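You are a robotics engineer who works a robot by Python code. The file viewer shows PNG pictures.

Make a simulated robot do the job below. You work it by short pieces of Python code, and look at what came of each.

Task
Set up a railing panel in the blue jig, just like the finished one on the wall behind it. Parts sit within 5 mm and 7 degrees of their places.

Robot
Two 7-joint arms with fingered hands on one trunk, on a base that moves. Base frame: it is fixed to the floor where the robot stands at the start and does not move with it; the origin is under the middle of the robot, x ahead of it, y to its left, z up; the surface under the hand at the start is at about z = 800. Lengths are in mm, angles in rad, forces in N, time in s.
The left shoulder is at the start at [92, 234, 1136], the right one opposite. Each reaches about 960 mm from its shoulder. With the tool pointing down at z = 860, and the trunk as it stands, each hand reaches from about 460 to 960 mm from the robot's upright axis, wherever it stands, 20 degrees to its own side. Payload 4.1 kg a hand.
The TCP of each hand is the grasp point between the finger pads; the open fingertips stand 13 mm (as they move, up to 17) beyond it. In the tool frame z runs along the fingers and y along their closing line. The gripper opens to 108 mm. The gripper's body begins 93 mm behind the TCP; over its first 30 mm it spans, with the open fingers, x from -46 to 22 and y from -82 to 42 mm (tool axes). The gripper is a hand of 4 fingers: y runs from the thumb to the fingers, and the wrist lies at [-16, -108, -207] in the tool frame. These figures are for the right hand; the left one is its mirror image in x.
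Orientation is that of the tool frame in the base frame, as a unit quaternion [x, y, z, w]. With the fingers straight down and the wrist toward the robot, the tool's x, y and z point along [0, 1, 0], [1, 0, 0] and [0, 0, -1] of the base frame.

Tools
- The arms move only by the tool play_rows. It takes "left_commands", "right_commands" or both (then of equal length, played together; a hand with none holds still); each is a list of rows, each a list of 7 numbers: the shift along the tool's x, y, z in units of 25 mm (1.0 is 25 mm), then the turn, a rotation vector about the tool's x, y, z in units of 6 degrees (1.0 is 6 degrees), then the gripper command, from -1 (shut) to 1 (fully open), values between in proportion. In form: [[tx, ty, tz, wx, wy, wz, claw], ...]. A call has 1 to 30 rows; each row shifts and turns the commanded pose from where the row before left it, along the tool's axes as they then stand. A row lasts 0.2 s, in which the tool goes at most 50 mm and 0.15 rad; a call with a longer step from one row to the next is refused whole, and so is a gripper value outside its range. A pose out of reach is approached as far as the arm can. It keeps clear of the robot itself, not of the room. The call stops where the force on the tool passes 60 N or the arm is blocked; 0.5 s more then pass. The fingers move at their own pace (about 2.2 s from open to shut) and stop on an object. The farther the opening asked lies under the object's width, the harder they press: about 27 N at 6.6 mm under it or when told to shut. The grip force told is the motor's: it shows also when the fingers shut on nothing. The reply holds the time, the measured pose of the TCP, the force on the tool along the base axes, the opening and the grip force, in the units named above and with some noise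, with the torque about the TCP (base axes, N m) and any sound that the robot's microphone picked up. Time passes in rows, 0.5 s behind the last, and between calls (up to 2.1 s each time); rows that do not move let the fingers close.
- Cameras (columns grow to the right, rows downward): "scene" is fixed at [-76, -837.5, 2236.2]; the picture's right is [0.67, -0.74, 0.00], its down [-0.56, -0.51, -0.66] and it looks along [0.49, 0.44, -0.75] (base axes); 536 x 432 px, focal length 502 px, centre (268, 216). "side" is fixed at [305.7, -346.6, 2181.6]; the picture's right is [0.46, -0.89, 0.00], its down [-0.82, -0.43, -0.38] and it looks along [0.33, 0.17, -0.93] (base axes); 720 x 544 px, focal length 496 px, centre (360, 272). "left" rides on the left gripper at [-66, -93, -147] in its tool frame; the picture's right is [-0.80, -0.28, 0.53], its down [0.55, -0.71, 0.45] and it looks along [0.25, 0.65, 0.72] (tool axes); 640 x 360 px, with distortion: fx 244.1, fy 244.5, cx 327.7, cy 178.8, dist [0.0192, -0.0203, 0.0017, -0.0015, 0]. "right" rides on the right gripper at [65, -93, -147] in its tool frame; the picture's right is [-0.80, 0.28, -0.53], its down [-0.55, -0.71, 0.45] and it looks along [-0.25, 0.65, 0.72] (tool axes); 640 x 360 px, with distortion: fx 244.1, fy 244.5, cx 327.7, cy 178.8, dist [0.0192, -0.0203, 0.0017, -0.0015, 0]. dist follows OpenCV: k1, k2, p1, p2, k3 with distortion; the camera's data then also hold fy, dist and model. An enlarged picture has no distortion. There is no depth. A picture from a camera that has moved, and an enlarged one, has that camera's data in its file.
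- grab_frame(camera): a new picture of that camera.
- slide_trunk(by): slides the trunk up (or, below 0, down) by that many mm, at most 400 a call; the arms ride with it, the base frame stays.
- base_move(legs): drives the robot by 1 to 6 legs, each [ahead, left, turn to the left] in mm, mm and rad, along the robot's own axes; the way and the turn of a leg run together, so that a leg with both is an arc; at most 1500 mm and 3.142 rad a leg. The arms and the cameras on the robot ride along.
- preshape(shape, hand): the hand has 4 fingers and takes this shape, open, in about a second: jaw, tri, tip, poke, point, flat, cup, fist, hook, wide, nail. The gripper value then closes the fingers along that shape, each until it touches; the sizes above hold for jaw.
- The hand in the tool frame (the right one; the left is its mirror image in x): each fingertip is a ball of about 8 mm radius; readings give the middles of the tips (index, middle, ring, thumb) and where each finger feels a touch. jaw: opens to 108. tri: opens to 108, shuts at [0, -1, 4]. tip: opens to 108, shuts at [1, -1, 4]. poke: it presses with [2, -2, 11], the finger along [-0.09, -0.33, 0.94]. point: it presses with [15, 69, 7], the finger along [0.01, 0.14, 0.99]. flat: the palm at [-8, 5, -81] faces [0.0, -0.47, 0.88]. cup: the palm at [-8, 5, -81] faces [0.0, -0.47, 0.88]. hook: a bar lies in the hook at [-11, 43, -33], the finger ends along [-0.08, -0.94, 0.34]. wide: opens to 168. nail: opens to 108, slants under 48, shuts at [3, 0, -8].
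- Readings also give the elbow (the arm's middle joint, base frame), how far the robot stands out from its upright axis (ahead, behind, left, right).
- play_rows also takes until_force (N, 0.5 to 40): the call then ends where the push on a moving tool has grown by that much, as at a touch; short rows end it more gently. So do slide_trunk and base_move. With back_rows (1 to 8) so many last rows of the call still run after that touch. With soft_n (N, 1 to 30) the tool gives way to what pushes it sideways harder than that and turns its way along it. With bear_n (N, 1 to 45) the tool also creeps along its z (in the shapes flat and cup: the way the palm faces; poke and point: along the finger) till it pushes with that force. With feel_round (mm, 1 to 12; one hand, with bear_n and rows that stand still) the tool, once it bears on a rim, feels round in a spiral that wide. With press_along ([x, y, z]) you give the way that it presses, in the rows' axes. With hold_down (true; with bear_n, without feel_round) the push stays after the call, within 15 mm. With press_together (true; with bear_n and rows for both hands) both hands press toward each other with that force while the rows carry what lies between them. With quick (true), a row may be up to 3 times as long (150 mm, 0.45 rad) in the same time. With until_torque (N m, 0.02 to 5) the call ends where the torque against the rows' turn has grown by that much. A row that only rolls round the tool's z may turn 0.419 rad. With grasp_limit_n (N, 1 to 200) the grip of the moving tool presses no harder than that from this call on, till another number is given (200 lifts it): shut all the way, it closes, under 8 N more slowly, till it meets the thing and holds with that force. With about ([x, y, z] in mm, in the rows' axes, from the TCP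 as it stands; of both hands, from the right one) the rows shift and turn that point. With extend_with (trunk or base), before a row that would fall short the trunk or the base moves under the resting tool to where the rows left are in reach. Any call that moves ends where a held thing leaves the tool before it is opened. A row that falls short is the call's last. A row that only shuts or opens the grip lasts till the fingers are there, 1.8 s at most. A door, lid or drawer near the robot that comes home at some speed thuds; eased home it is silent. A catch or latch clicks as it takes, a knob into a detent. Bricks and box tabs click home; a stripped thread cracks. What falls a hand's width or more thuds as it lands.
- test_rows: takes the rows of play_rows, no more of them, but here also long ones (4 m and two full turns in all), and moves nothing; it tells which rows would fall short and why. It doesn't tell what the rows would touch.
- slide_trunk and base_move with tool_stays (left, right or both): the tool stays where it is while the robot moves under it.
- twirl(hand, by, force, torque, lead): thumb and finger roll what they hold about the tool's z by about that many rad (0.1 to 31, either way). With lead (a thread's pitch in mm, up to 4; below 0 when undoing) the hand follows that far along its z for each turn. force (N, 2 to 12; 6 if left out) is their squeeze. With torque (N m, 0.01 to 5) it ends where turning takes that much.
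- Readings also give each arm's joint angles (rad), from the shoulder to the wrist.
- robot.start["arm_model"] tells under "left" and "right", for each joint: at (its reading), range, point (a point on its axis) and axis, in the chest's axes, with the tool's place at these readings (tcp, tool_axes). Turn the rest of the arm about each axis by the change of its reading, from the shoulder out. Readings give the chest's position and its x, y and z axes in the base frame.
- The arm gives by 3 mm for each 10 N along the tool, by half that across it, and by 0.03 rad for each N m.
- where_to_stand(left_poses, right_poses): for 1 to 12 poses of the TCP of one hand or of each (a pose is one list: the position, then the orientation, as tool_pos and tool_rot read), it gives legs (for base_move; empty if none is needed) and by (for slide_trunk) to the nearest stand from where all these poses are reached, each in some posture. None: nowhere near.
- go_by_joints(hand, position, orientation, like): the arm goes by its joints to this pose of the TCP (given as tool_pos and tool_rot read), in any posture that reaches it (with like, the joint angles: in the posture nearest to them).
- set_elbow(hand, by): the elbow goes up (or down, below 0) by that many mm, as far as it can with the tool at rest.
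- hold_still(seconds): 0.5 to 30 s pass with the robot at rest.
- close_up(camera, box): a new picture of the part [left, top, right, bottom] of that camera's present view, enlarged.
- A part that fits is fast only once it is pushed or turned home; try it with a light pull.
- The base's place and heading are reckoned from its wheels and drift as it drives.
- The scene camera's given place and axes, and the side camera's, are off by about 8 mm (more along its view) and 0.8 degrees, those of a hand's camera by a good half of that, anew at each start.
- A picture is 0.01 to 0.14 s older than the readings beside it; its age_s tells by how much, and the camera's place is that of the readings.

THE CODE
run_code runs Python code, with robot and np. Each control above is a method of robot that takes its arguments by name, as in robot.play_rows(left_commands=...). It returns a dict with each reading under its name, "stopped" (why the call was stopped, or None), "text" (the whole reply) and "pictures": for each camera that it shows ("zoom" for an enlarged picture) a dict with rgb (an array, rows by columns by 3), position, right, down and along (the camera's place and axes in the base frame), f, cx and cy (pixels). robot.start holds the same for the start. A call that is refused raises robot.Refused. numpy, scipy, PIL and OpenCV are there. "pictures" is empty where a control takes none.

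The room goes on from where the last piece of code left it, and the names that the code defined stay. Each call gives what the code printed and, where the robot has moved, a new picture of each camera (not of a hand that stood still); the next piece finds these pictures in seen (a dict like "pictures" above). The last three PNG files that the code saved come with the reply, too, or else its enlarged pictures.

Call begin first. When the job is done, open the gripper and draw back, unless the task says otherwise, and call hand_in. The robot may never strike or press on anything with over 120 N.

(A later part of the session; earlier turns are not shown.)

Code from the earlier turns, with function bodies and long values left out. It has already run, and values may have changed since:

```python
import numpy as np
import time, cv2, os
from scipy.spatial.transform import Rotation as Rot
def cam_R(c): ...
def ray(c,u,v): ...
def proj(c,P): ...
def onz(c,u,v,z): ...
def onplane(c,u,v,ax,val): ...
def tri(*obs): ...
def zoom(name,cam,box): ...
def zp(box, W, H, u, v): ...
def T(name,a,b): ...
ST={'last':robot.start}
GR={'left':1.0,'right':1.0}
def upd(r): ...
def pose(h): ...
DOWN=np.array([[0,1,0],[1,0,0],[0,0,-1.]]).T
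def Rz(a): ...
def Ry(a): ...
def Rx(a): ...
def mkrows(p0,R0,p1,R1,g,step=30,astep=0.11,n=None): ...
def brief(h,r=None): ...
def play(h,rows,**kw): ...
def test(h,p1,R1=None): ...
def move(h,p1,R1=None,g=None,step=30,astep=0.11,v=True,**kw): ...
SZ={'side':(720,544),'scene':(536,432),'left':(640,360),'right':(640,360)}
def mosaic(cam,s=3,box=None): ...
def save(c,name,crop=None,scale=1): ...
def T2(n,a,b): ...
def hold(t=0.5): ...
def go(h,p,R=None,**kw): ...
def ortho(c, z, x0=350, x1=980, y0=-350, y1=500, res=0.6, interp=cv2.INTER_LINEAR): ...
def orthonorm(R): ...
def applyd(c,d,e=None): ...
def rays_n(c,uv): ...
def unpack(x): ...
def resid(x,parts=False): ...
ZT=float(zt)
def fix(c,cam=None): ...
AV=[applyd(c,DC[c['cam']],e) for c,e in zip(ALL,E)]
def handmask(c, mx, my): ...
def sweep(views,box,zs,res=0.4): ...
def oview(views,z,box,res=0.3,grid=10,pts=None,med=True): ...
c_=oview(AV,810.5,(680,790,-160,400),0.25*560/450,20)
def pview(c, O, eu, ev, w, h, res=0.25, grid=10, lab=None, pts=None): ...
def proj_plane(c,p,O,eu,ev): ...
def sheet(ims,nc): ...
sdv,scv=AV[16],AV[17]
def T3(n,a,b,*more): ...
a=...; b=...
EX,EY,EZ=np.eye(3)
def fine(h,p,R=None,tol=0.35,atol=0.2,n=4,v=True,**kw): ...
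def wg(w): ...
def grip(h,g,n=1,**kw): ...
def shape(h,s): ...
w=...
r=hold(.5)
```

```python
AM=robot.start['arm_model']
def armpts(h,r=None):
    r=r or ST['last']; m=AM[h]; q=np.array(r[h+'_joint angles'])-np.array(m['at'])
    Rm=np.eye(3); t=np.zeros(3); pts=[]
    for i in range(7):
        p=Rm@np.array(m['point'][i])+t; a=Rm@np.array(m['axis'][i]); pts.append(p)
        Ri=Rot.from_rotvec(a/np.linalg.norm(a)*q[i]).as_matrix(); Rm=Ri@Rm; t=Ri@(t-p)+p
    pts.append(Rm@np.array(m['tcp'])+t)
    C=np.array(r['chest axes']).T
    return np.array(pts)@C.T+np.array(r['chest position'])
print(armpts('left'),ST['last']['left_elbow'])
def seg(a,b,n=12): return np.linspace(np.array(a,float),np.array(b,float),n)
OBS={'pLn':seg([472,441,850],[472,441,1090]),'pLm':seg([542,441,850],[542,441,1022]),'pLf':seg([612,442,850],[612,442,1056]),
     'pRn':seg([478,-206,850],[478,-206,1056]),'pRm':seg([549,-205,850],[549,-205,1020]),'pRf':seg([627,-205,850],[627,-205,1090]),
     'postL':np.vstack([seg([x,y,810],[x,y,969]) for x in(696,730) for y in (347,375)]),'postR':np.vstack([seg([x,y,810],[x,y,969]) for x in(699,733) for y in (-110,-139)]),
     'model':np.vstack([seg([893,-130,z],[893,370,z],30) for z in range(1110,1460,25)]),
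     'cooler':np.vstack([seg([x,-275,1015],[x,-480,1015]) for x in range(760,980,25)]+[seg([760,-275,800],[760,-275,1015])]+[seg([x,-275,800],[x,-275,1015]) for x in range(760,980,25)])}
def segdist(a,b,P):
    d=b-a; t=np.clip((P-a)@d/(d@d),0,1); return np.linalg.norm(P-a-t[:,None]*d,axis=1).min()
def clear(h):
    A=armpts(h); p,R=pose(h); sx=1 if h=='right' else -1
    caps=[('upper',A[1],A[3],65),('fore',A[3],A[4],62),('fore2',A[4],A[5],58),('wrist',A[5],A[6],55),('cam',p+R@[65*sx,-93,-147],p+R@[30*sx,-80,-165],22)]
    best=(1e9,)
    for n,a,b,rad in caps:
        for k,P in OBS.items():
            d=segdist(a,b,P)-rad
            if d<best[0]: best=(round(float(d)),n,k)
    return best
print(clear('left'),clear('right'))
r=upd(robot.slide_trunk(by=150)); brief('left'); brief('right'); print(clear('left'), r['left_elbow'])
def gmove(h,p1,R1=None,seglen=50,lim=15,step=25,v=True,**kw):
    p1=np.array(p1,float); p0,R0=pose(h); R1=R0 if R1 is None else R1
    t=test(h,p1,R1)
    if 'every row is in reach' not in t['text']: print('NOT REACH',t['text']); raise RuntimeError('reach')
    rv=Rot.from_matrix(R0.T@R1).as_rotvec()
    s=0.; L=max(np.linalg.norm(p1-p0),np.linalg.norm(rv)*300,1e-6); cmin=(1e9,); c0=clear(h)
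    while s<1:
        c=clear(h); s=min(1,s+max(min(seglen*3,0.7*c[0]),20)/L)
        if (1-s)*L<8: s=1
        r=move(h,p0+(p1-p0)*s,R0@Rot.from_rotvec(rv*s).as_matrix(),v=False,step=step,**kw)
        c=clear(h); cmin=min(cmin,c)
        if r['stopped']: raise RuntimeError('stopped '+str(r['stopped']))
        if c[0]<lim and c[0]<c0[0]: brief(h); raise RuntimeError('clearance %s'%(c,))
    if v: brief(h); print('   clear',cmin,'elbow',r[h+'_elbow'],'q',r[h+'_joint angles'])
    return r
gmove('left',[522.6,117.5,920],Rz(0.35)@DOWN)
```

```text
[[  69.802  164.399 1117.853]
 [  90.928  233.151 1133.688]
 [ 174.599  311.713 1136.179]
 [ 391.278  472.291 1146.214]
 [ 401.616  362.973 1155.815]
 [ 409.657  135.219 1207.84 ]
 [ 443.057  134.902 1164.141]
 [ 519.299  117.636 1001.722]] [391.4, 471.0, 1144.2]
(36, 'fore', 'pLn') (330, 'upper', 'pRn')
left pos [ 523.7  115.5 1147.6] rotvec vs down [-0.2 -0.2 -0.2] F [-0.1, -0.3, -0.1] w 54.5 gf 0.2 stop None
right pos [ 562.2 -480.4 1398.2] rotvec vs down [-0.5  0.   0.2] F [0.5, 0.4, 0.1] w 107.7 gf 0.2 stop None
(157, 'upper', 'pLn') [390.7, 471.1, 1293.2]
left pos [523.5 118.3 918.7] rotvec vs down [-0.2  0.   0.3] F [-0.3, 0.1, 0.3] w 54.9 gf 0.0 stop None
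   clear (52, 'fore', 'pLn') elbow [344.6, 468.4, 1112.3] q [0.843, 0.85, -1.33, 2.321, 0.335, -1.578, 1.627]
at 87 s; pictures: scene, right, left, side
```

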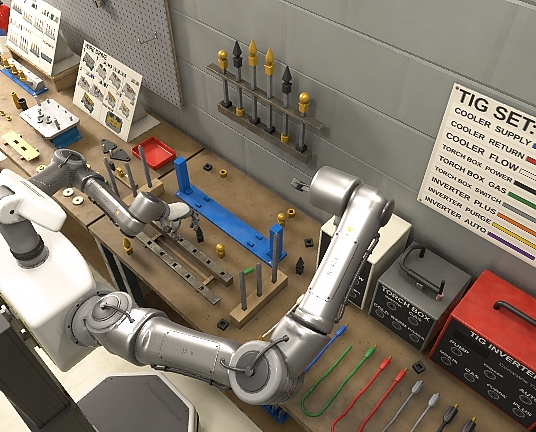

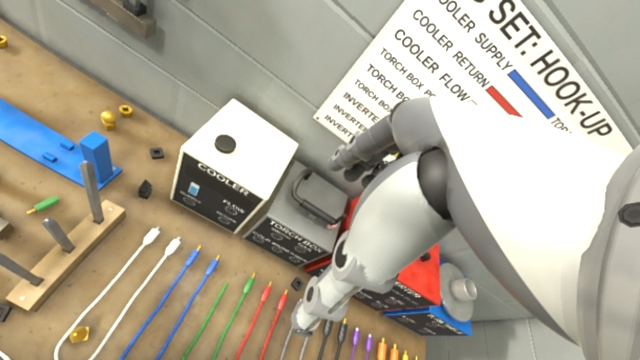

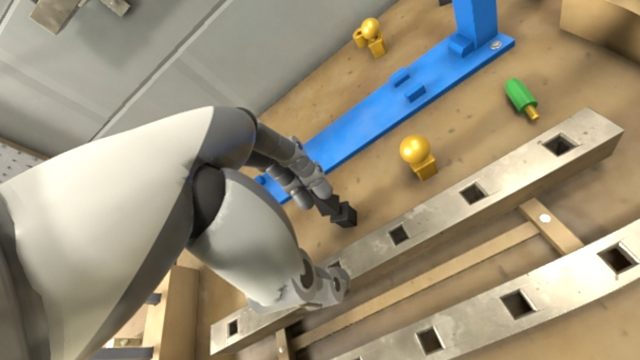

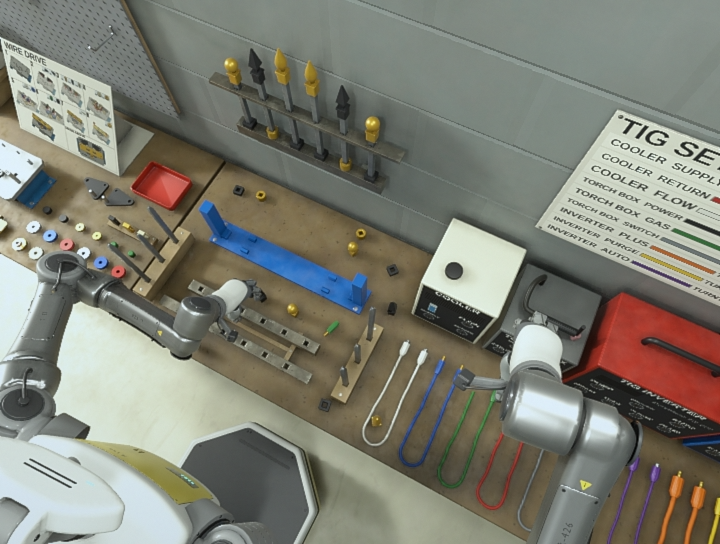

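```python
r=upd(robot.set_elbow(hand='left',by=130)); brief('left'); print(r['left_elbow'],r['left_joint angles'],clear('left'))
def shot(cam,P,half=None,s=None):
    # one enlarged picture around the world point P; half = half width in px of the plain picture
    W,H=SZ[cam]
    c0=robot.grab_frame(camera=cam)['pictures'][cam]; c0=fix(c0,cam); u,v=proj(c0,P)
    s=s or 6; hw,hh=W/s/2,H/s/2
    u=np.clip(u,hw,W-hw); v=np.clip(v,hh,H-hh)
    z=robot.close_up(camera=cam,box=[float(u-hw),float(v-hh),float(u+hw),float(v+hh)])['pictures']['zoom']
    z=fix(z,cam)
    if cam in('left','right'): z['tool']=pose(cam)
    return z
def tips(h):
    p,R=pose(h); return np.array(ST['last'][h+'_fingertips'])@R.T+p
def draw(c,polys=(),balls=(),pts=(),col=(255,0,255)):
    im=np.ascontiguousarray(c['rgb'].copy())
    for P in polys: cv2.polylines(im,[np.round(proj(c,P)*16).astype(np.int32)],True,col,1,cv2.LINE_AA,4)
    for b in balls:
        u=proj(c,b); cv2.circle(im,tuple(np.round(u*16).astype(int).tolist()),int(16*8*c['f']/((b-c['position'])@c['along'])),(0,255,0),1,cv2.LINE_AA,4)
    for p in pts: cv2.drawMarker(im,tuple(np.round(proj(c,p)).astype(int).tolist()),col,cv2.MARKER_CROSS,9,1)
    return im
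def sq(c,w,yaw=0,h=None):
    h=w if h is None else h
    return np.array(c,float)+np.array([[w,h,0],[w,-h,0],[-w,-h,0],[-w,h,0]])/2@Rz(yaw).T
hold(.5)
c=fix(mosaic('left',4,[250,150,460,330]))
holes=[np.array([522.6,117.5,846])+Rz(.35)@[0,k*70,0] for k in (2.5,1.5,.5,-.5,-1.5,-2.5)]
save(draw(c,[sq(h_,16.5,.35) for h_ in holes]+[sq([522.6,117.5,846],30,.35,420)],tips('left')),'o1')
```

```text
left pos [522.4 119.1 919.2] rotvec vs down [-0.2 -0.1  0.3] F [0.1, -0.4, -0.4] w 54.9 gf 0.1 stop None
[402.1, 458.5, 1243.0] [1.281, 0.927, -1.833, 2.34, 0.384, -1.363, 2.014] (76, 'fore', 'pLn')
at 89 s; pictures: scene, side, o1.png
```

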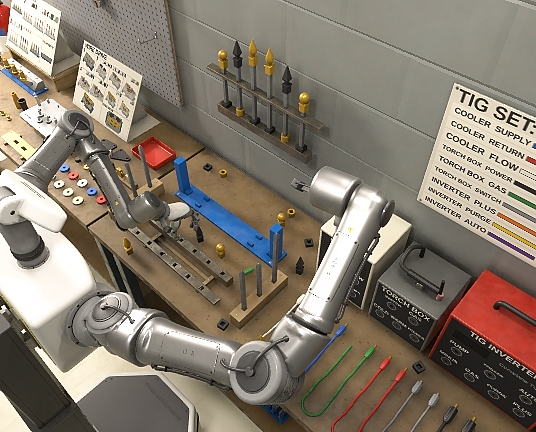

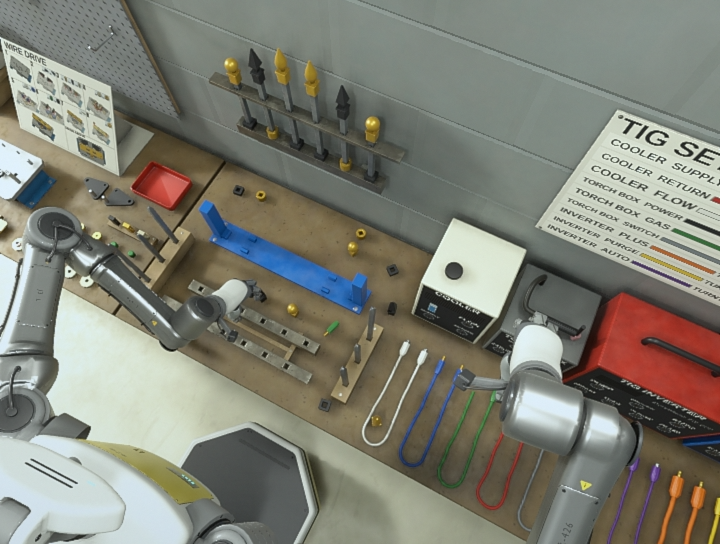

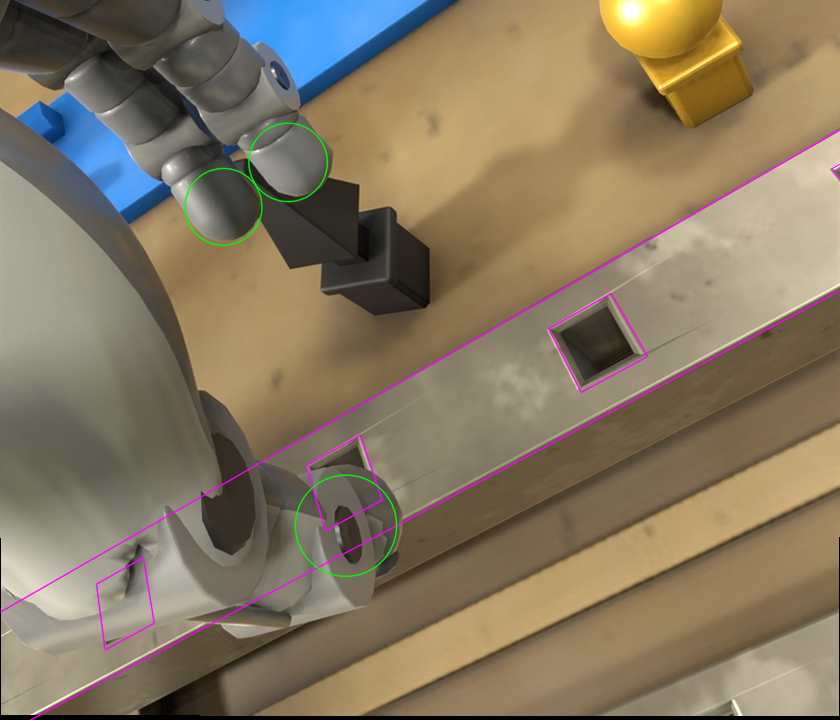

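```python
RB=Rz(0.35)@DOWN
gmove('left',[522.6,117.5,860],RB,step=15)
r=move('left',[522.6,117.5,837],RB,step=6,until_force=6); print(clear('left'))
r=grip('left',wg(36)); r=grip('left',-1,2); r=hold(.5); brief('left'); print(r['left_fingertips'], r['left_mean force'])
print([k for k in r if 'touch' in k], r['text'][:900])
```

```text
left pos [522.2 117.  858.8] rotvec vs down [0.2 0.2 0.3] F [0.5, -0.1, 0.3] w 54.9 gf 0.0 stop None
   clear (49, 'fore', 'pLn') elbow [405.2, 445.5, 1204.1] q [1.189, 0.857, -1.89, 2.218, 0.269, -1.319, 2.046]
left pos [523.  117.6 837.9] rotvec vs down [0.2 0.2 0.4] F [0.1, -0.6, 0.3] w 54.9 gf 0.1 stop None
(40, 'fore', 'pLn')
left pos [522.7 117.7 837.5] rotvec vs down [0.2 0.2 0.3] F [-0.6, 0.8, 0.2] w 22.8 gf 26.9 stop None
[[-9.3, 19.6, 4.1], [10.3, 20.0, 3.6], [26.4, -5.3, -68.5], [1.0, -19.9, 2.4]] [-0.88, 0.52, -0.06]
['left_touch'] time_s: 94.6
left_tool_pos: [522.7, 117.7, 837.5]
left_tool_rot: [0.705, 0.709, 0.0, -0.002]
left_wrist_force: [-0.6, 0.8, 0.2]
left_mean force: [-0.88, 0.52, -0.06]
left_ft_torque: [-0.03, 0.03, -0.06]
left_width: 22.8
left_finger_force: 26.9
left_shape: tri
left_fingertips: [[-9.3, 19.6, 4.1], [10.3, 20.0, 3.6], [26.4, -5.3, -68.5], [1.0, -19.9, 2.4]]
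left_touch: [[-8.9, 15.4, 3.9], [9.3, 15.3, 3.8], -, [0.9, -15.1, 3.0]]
left_joint angles: [1.148, 0.836, -1.895, 2.168, 0.23, -1.297, 2.046]
left_elbow: [397.0, 439.7, 1186.8]
right_tool_pos: [561.4, -480.3, 1399.2]
right_tool_rot: [0.706, 0.708, -0.002, 0.003]
right_wrist_force: [-0.1, 0.0, 0.3]
right_mean force: [0.12, 0.1, 0.02]
right_ft_torque: [0.0, 0.01, 0.03]
right_width: 107.7
right_finger_force: 0.0
right_shape: jaw
right_fingertips: [[8.2, 61.0, 3.6], [-10.3, 62.2, 3.2], [-28.2, 61.9, 0.1], [-7.6, -60.8, 1.9]]
right_joint angle
at 95 s; pictures: scene, left, side
```

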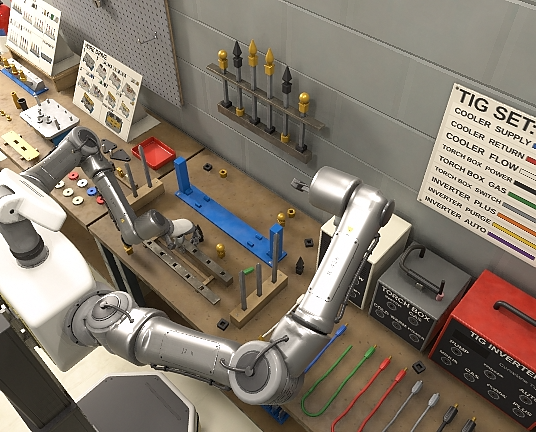

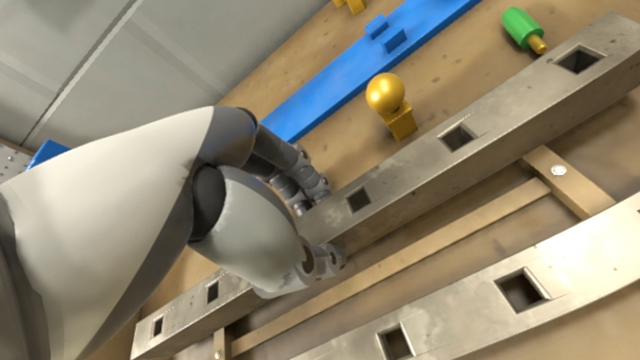

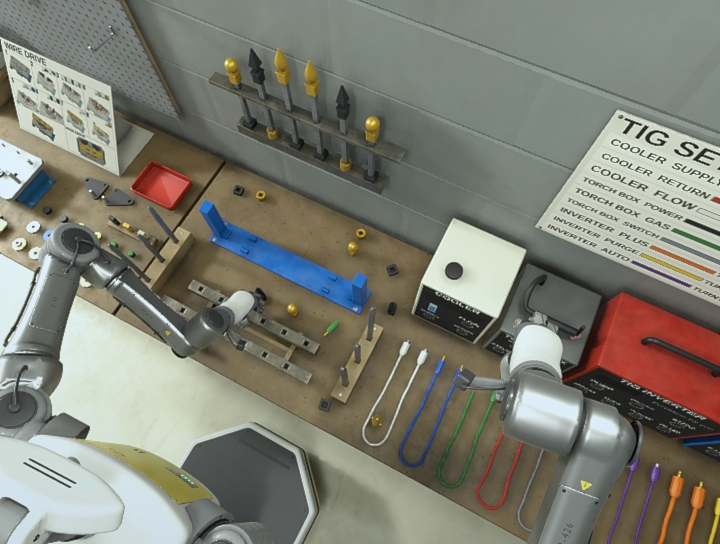

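```python
r=move('left',[522.7,117.7,863],RB,step=4); r=hold(1); print(r['left_mean force'],r['left_ft_torque'],r['left_touch'],r['left_fingertips'])
def held(h):
    p,R=pose(h); return p,R
def railpolys(c,yaw=0.35,L=420,T=30,R=None):
    R=Rz(yaw) if R is None else R; c=np.array(c,float)
    out=[sq([0,0,0],30,0,L)@R.T+c]
    out+=[sq([0,k*70,0],16.5)@R.T+c for k in (2.5,1.5,.5,-.5,-1.5,-2.5)]
    out+=[np.array([[-15,L/2,0],[-15,-L/2,0],[-15,-L/2,-T],[-15,L/2,-T]])@R.T+c]
    return out
p,R=pose('left'); cR=p+[0,0,8.5]
c=fix(mosaic('left',2)); 
c2=fix(mosaic('scene',5,[135,195,245,290]))
save(sheet([draw(c,railpolys(cR)),draw(c2,railpolys(cR))],2)[:,:1840],'o1')
```

```text
left pos [522.8 117.2 864.7] rotvec vs down [0.1 0.1 0.3] F [0.2, 0.1, -8.1] w 23.0 gf 26.4 stop None
[0.05, 0.02, -6.72] [-0.01, -0.01, -0.05] [[-9.6, 15.2, 4.0], [10.8, 15.7, 3.0], None, [0.9, -15.0, 2.9]] [[-9.3, 19.6, 4.1], [10.3, 20.0, 3.6], [26.8, -4.0, -71.0], [1.0, -19.9, 2.4]]
at 98 s; pictures: scene, left, side, o1.png
```

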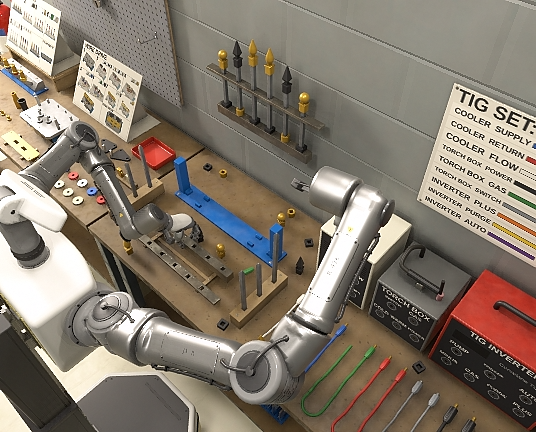

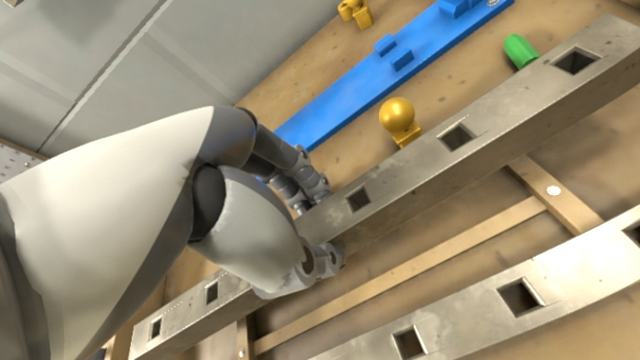

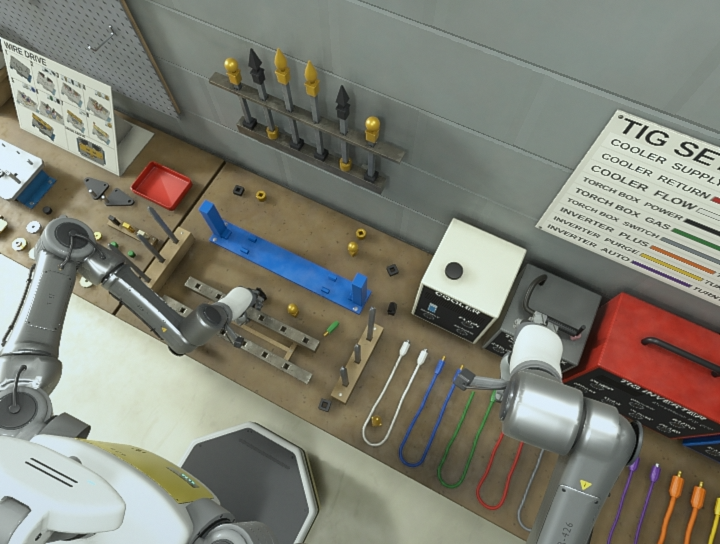

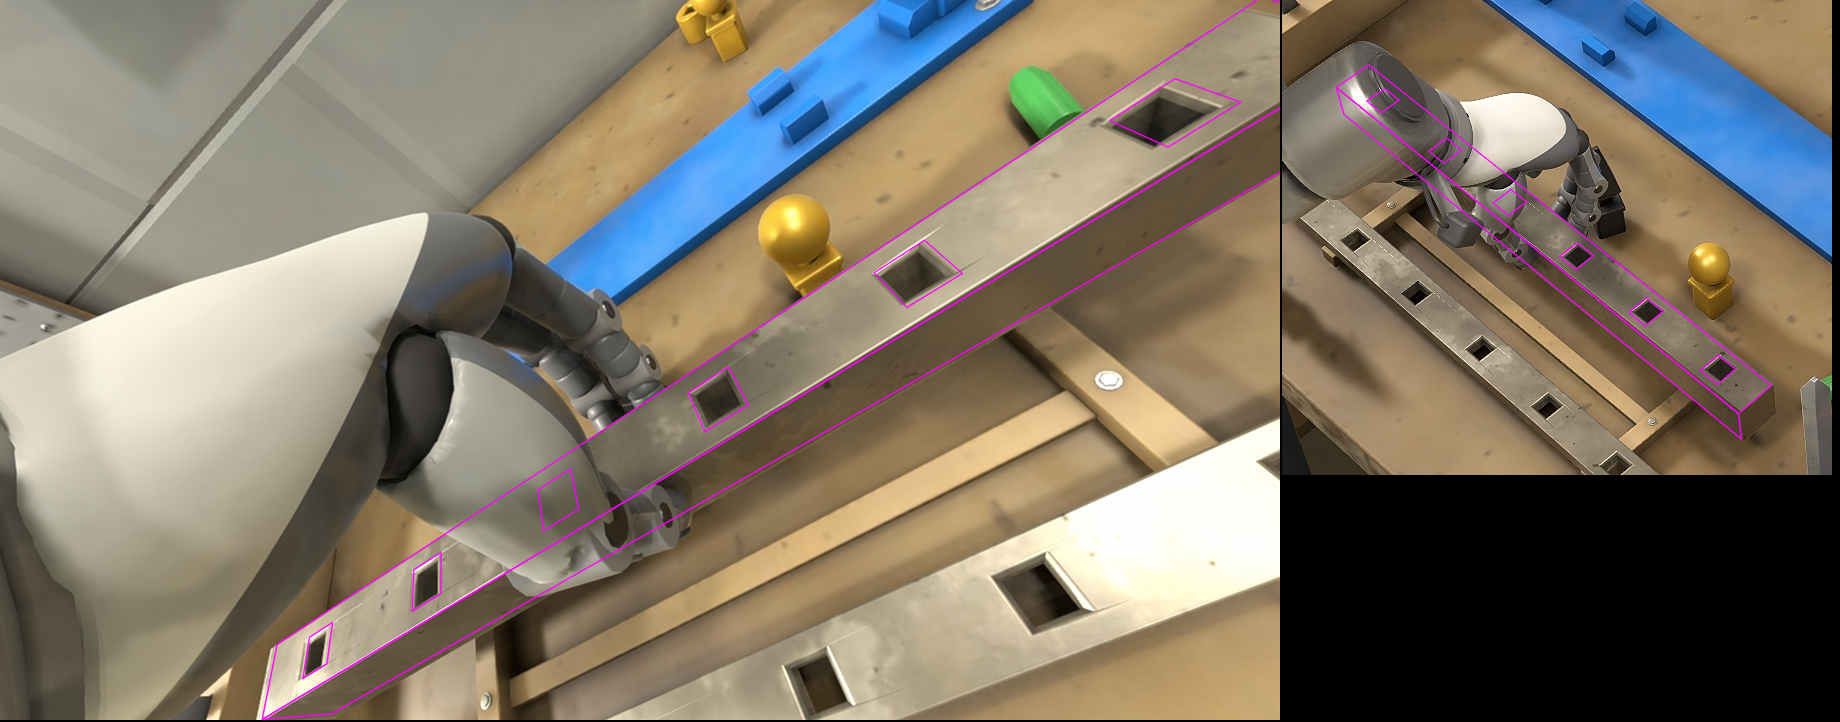

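```python
gmove('left',[522.7,117.7,935],RB,step=12)
gmove('left',[714.3,118.2,935],RB,step=15)
gmove('left',[714.3,118.2,862],RB,step=10)
hold(1); brief('left')
p,R=pose('left'); cR=p+[0,0,8.]
JC=np.array([714.3,118.2,840.5]); JY=0.33
c=fix(mosaic('side',6,[205,215,375,320]))
c2=fix(mosaic('scene',6,[170,175,290,275]))
tg=[sq(JC-[0,0,30],30,JY,420)]
save(sheet([draw(dict(c,rgb=draw(c,tg,col=(0,255,0))),railpolys(cR)),draw(dict(c2,rgb=draw(c2,tg,col=(0,255,0))),railpolys(cR))],2)[:,:1750],'o1')
```

```text
left pos [524.  117.5 935.7] rotvec vs down [ 0.  -0.5  0.3] F [0.3, 0.0, -6.9] w 22.9 gf 27.2 stop None
   clear (64, 'fore', 'pLn') elbow [406.1, 454.7, 1255.2] q [1.316, 0.935, -1.827, 2.368, 0.414, -1.382, 2.016]
left pos [714.4 120.3 934.8] rotvec vs down [0.2 0.  0.4] F [0.4, -0.2, -6.6] w 22.6 gf 27.4 stop None
   clear (91, 'fore', 'pLn') elbow [434.3, 407.6, 1273.4] q [1.41, 0.817, -1.759, 1.78, 0.7, -0.991, 1.688]
left pos [715.4 116.8 862.3] rotvec vs down [ 0.1 -0.1  0.5] F [0.0, 0.0, -7.0] w 21.6 gf 27.8 stop None
   clear (69, 'fore', 'pLn') elbow [436.2, 391.3, 1222.1] q [1.297, 0.735, -1.789, 1.658, 0.576, -0.935, 1.74]
left pos [715.5 117.9 861.8] rotvec vs down [ 0.1 -0.1  0.5] F [0.2, -0.3, -7.8] w 21.6 gf 26.9 stop None
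at 108 s; pictures: scene, left, side, o1.png
```

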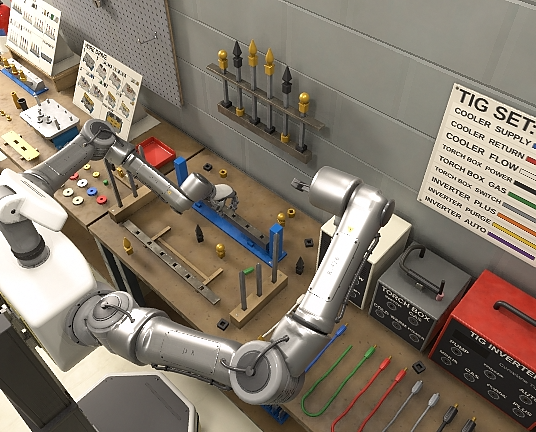

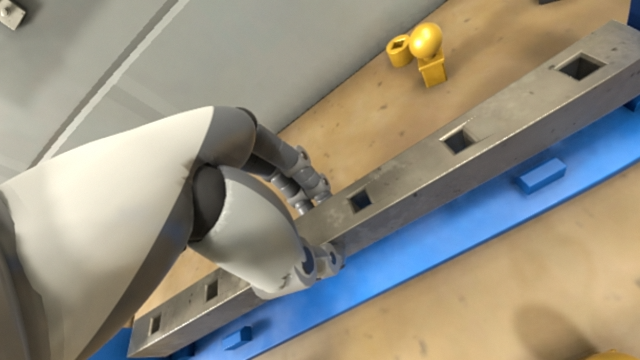

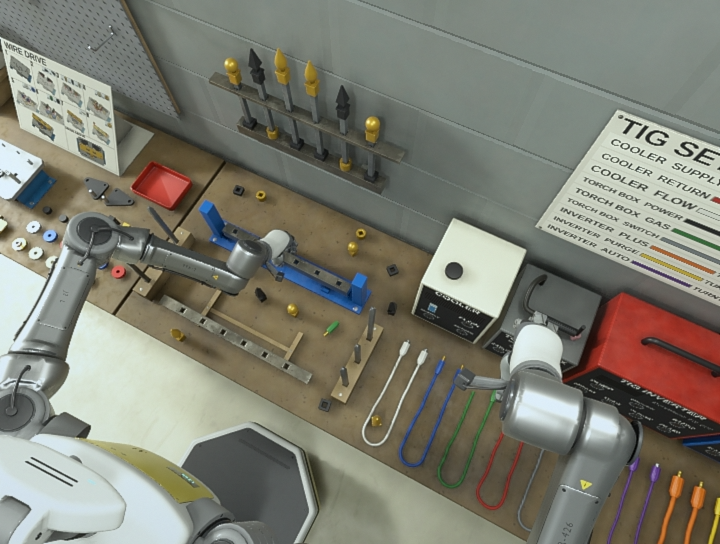

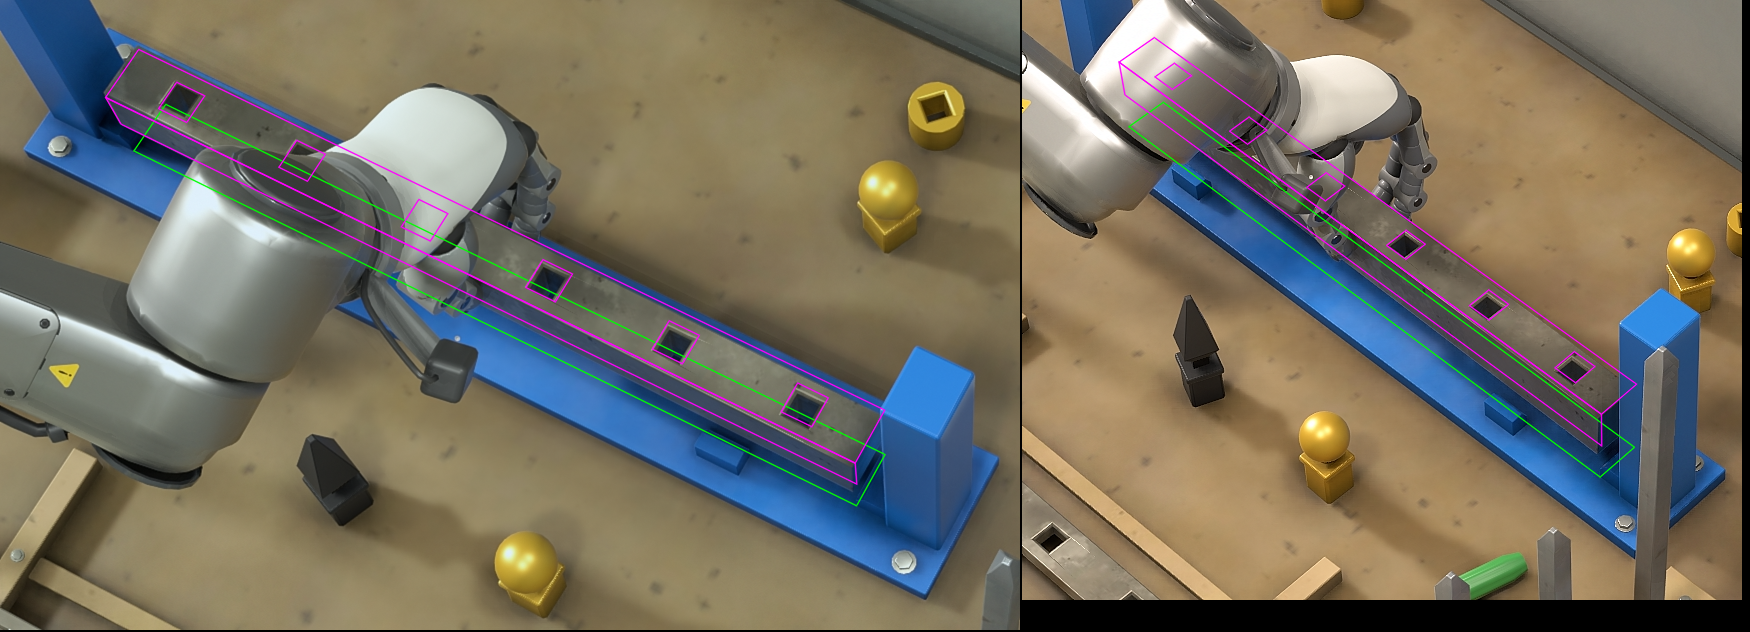

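```python
r=move('left',[714.5,118.2,848],RB,step=3,until_force=8); 
r=hold(.5); print(r['left_mean force'],r['left_ft_torque'])
r=move('left',[714.4,118.2,830],RB,step=2,until_force=9)
r=hold(.5); brief('left'); print(r['left_mean force'],r['left_ft_torque'],r['left_touch'])
```

```text
left pos [713.5 119.1 849.4] rotvec vs down [ 0.1 -0.1  0.5] F [0.4, 0.0, -7.1] w 21.7 gf 27.5 stop None
[0.1, 0.2, -6.75] [-0.01, 0.02, -0.01]
left pos [715.8 118.2 836.5] rotvec vs down [-0.2  0.3  0.2] F [0.5, 2.1, -3.7] w 22.1 gf 26.6 stop stopped in row 10 (left hand): the force on the tool changed by as much as was asked; the commanded pose now lies on the row's line, as far along as the tool got
left pos [715.3 118.2 836.5] rotvec vs down [-0.2  0.3  0.2] F [0.2, 0.5, -5.6] w 22.1 gf 27.3 stop None
[0.63, 1.65, -5.28] [0.02, -0.04, 0.13] [[-9.7, 15.5, 3.4], [8.8, 14.9, 4.4], None, [1.0, -15.3, 2.8]]
at 114 s; pictures: scene, left, side
```

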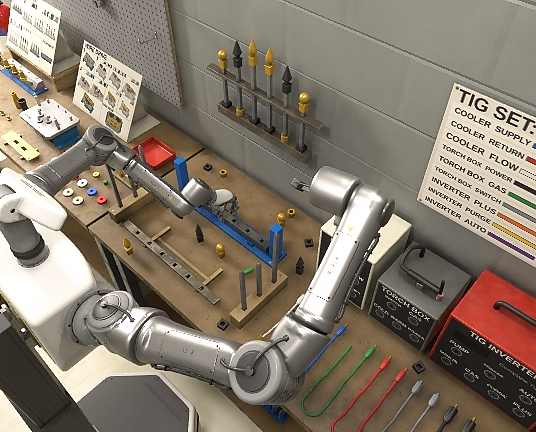

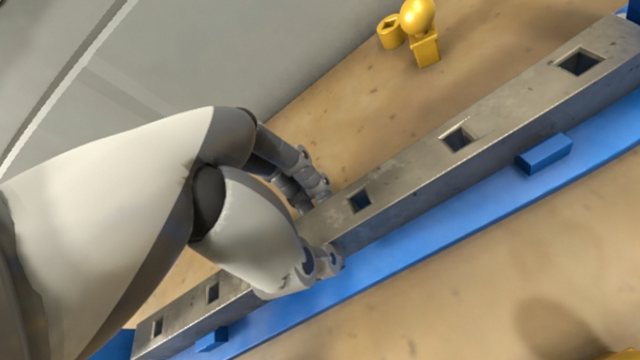

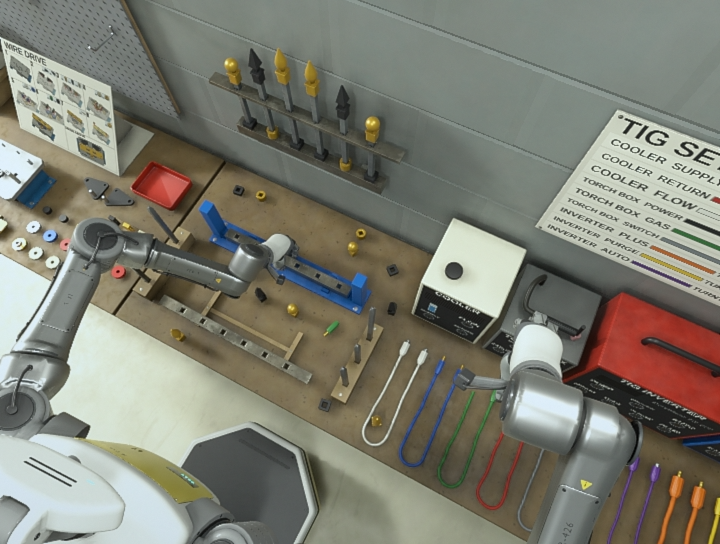

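```python
p,R=pose('left')
r=move('left',p+[-0.5,0,-4],RB,step=1,until_force=12); r=hold(.5); brief('left')
r=grip('left',wg(50)); r=hold(.5)
gmove('left',[700,118,960],RB,step=12)
gmove('left',[640,220,1030],Rz(-20)@DOWN)
hold(.5)
a=fix(mosaic('side',5,[195,205,380,325])); b=fix(mosaic('scene',5,[165,165,295,275])); c=fix(mosaic('left',3,[300,0,640,360]))
print(sweep([a,b,c],(702,726,0,140),np.arange(835,856,.5)))
save(oview([a,b,c],845.5,(685,745,-110,340),0.25,20),'o1')
```

```text
left pos [714.8 116.6 835.7] rotvec vs down [ 0.2 -0.2  0.3] F [1.9, 3.5, 3.2] w 22.2 gf 26.9 stop None
left pos [714.8 116.6 835.7] rotvec vs down [ 0.2 -0.2  0.3] F [1.7, 3.2, 3.1] w 22.2 gf 27.5 stop None
left pos [701.3 119.7 957.8] rotvec vs down [-0.1  0.2  0.6] F [0.5, 0.1, -0.5] w 50.3 gf 0.1 stop None
   clear (66, 'fore', 'pLn') elbow [429.2, 417.3, 1284.3] q [1.421, 0.848, -1.728, 1.854, 0.717, -1.044, 1.689]
left pos [ 639.8  221.6 1032.3] rotvec vs down [  0.    0.2 -19.8] F [-0.1, 0.5, -0.1] w 50.3 gf 0.1 stop None
   clear (129, 'fore2', 'pLn') elbow [334.8, 520.6, 1361.4] q [1.508, 1.258, -1.789, 2.117, 0.82, -0.726, 1.244]
(np.float64(843.5), 0.86, [0, 1, 2])
at 126 s; pictures: scene, left, side, o1.png
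```

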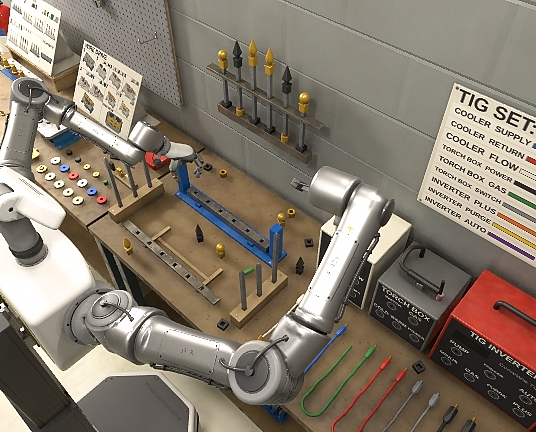

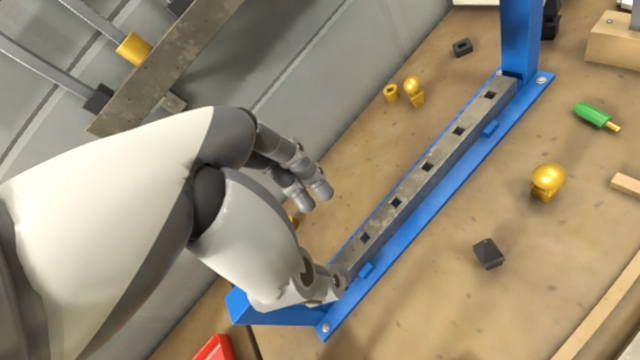

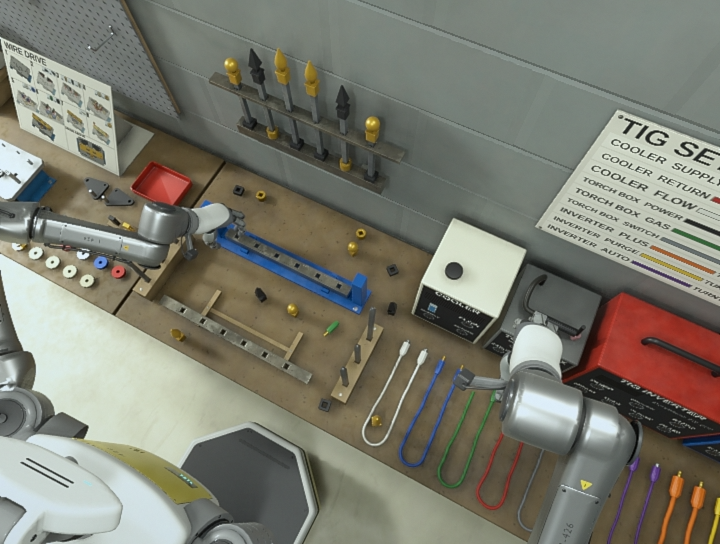

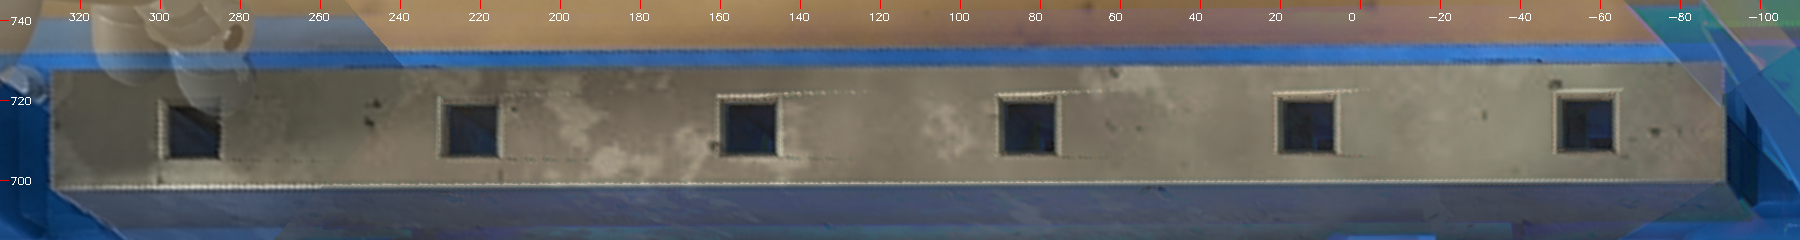

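```python
for bx in [(702,726,200,250),(702,726,130,180),(702,726,60,110),(702,726,-10,40),(702,726,-75,-35)]: print(bx,sweep([a,b,c],bx,np.arange(838,852,.25)))
g=[(870,388),(880,312),(912,-25),(845,-160),(408,-178)]
ims=[]
for nm,px,z in [('b1',(514,637),815),('g1',(604,659),821),('g2',(1004,811),821),('b2',(1130,957),815),('b3',(859,1499),815)]:
    P=onz(sdv,*px,z); zz,s_,ok=sweep(AV,(P[0]-11,P[0]+11,P[1]-11,P[1]+11),np.arange(808,830,.5),0.3); P=onz(sdv,*px,zz); print(nm,P,s_,ok)
    ims.append(oview([AV[k] for k in ok],zz,(P[0]-26,P[0]+26,P[1]-26,P[1]+26),0.15,10))
save(sheet(ims,5),'o1')
```

```text
(702, 726, 200, 250) (np.float64(844.5), 0.97, [0, 1])
(702, 726, 130, 180) (np.float64(843.75), 0.88, [0, 1, 2])
(702, 726, 60, 110) (np.float64(843.75), 0.86, [0, 1, 2])
(702, 726, -10, 40) (np.float64(843.5), 0.87, [0, 1, 2])
(702, 726, -75, -35) (np.float64(843.5), 0.85, [0, 1, 2])
b1 [865.693 394.48  813.5  ] 0.88 [1, 2, 5, 6, 7, 10, 15, 16, 17]
g1 [878.467 315.696 821.5  ] 0.94 [1, 2, 5, 6, 7, 10, 15, 16, 17]
g2 [906.304 -28.357 821.5  ] 0.9 [0, 3, 7, 8, 9, 10, 12, 13, 15, 16, 17]
b2 [ 845.489 -166.768  813.5  ] 0.6 [0, 8, 9, 12, 13, 16, 17]
b3 [ 405.769 -179.592  813.5  ] 0.76 [14, 16, 17]
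at 126 s; pictures: o1.png
```

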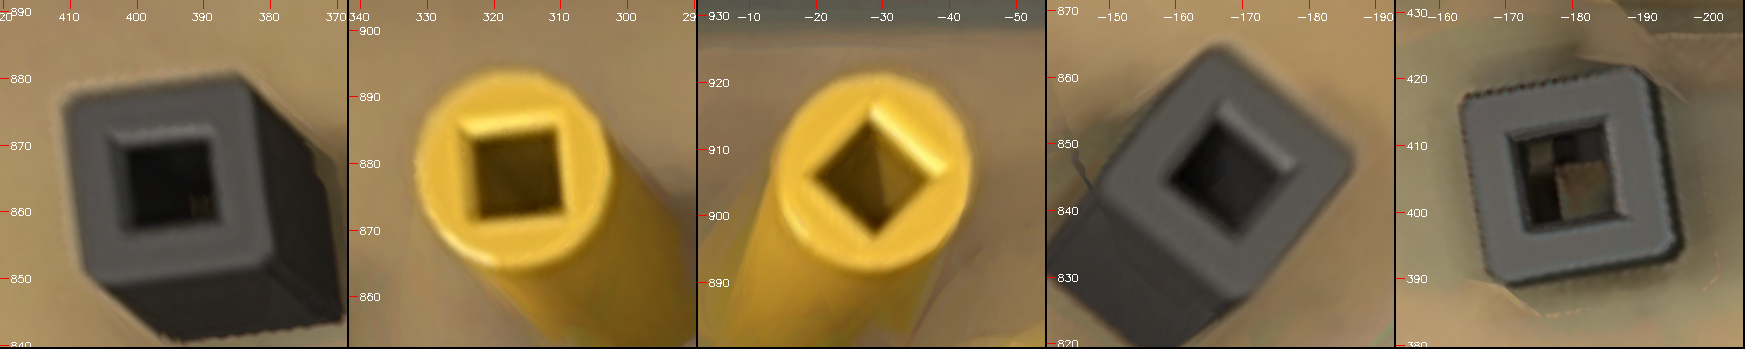

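```python
a=fix(mosaic('side',3,[0,130,300,440])); b=fix(mosaic('scene',4,[0,60,230,290]))
def drawarm(c,h):
    A=armpts(h); im=np.ascontiguousarray(c['rgb'].copy())
    A=A+(pose(h)[0]-A[7])*np.array([0,0,0,0,.5,1,1,1])[:,None]
    for i,P in enumerate(A):
        u=proj(c,P); rr=50*c['f']/((P-c['position'])@c['along'])
        cv2.circle(im,(int(u[0]),int(u[1])),int(rr),(255,0,255),1); cv2.putText(im,str(i),(int(u[0]),int(u[1])),0,.5,(255,0,0),1)
    cv2.polylines(im,[proj(c,A).astype(np.int32)],False,(0,255,0),1)
    return im
save(sheet([drawarm(a,'left'),drawarm(b,'left')],2),'o1')
s1=shot('side',[700,-700,813]); s2=shot('scene',[700,-700,813]); save(sheet([s1['rgb'],s2['rgb']],2),'o2')
print('wall/table', onz(sdv,700,632,ZT),onz(sdv,1200,862,ZT),'front edge',onz(sdv,300,1285,ZT),onz(sdv,900,1615,ZT))
print('cooler',onz(sdv,1210,1135,ZT),onplane(sdv,1250,1012,0,onz(sdv,1210,1135,ZT)[0]))
```

```text
wall/table [944.731 270.053 800.642] [ 946.639 -177.91   800.642] front edge [351.758 246.007 800.642] [ 353.604 -239.043  800.642]
cooler [ 751.573 -279.006  800.642] [ 751.573 -279.345 1055.027]
at 126 s; pictures: o1.png, o2.png
```

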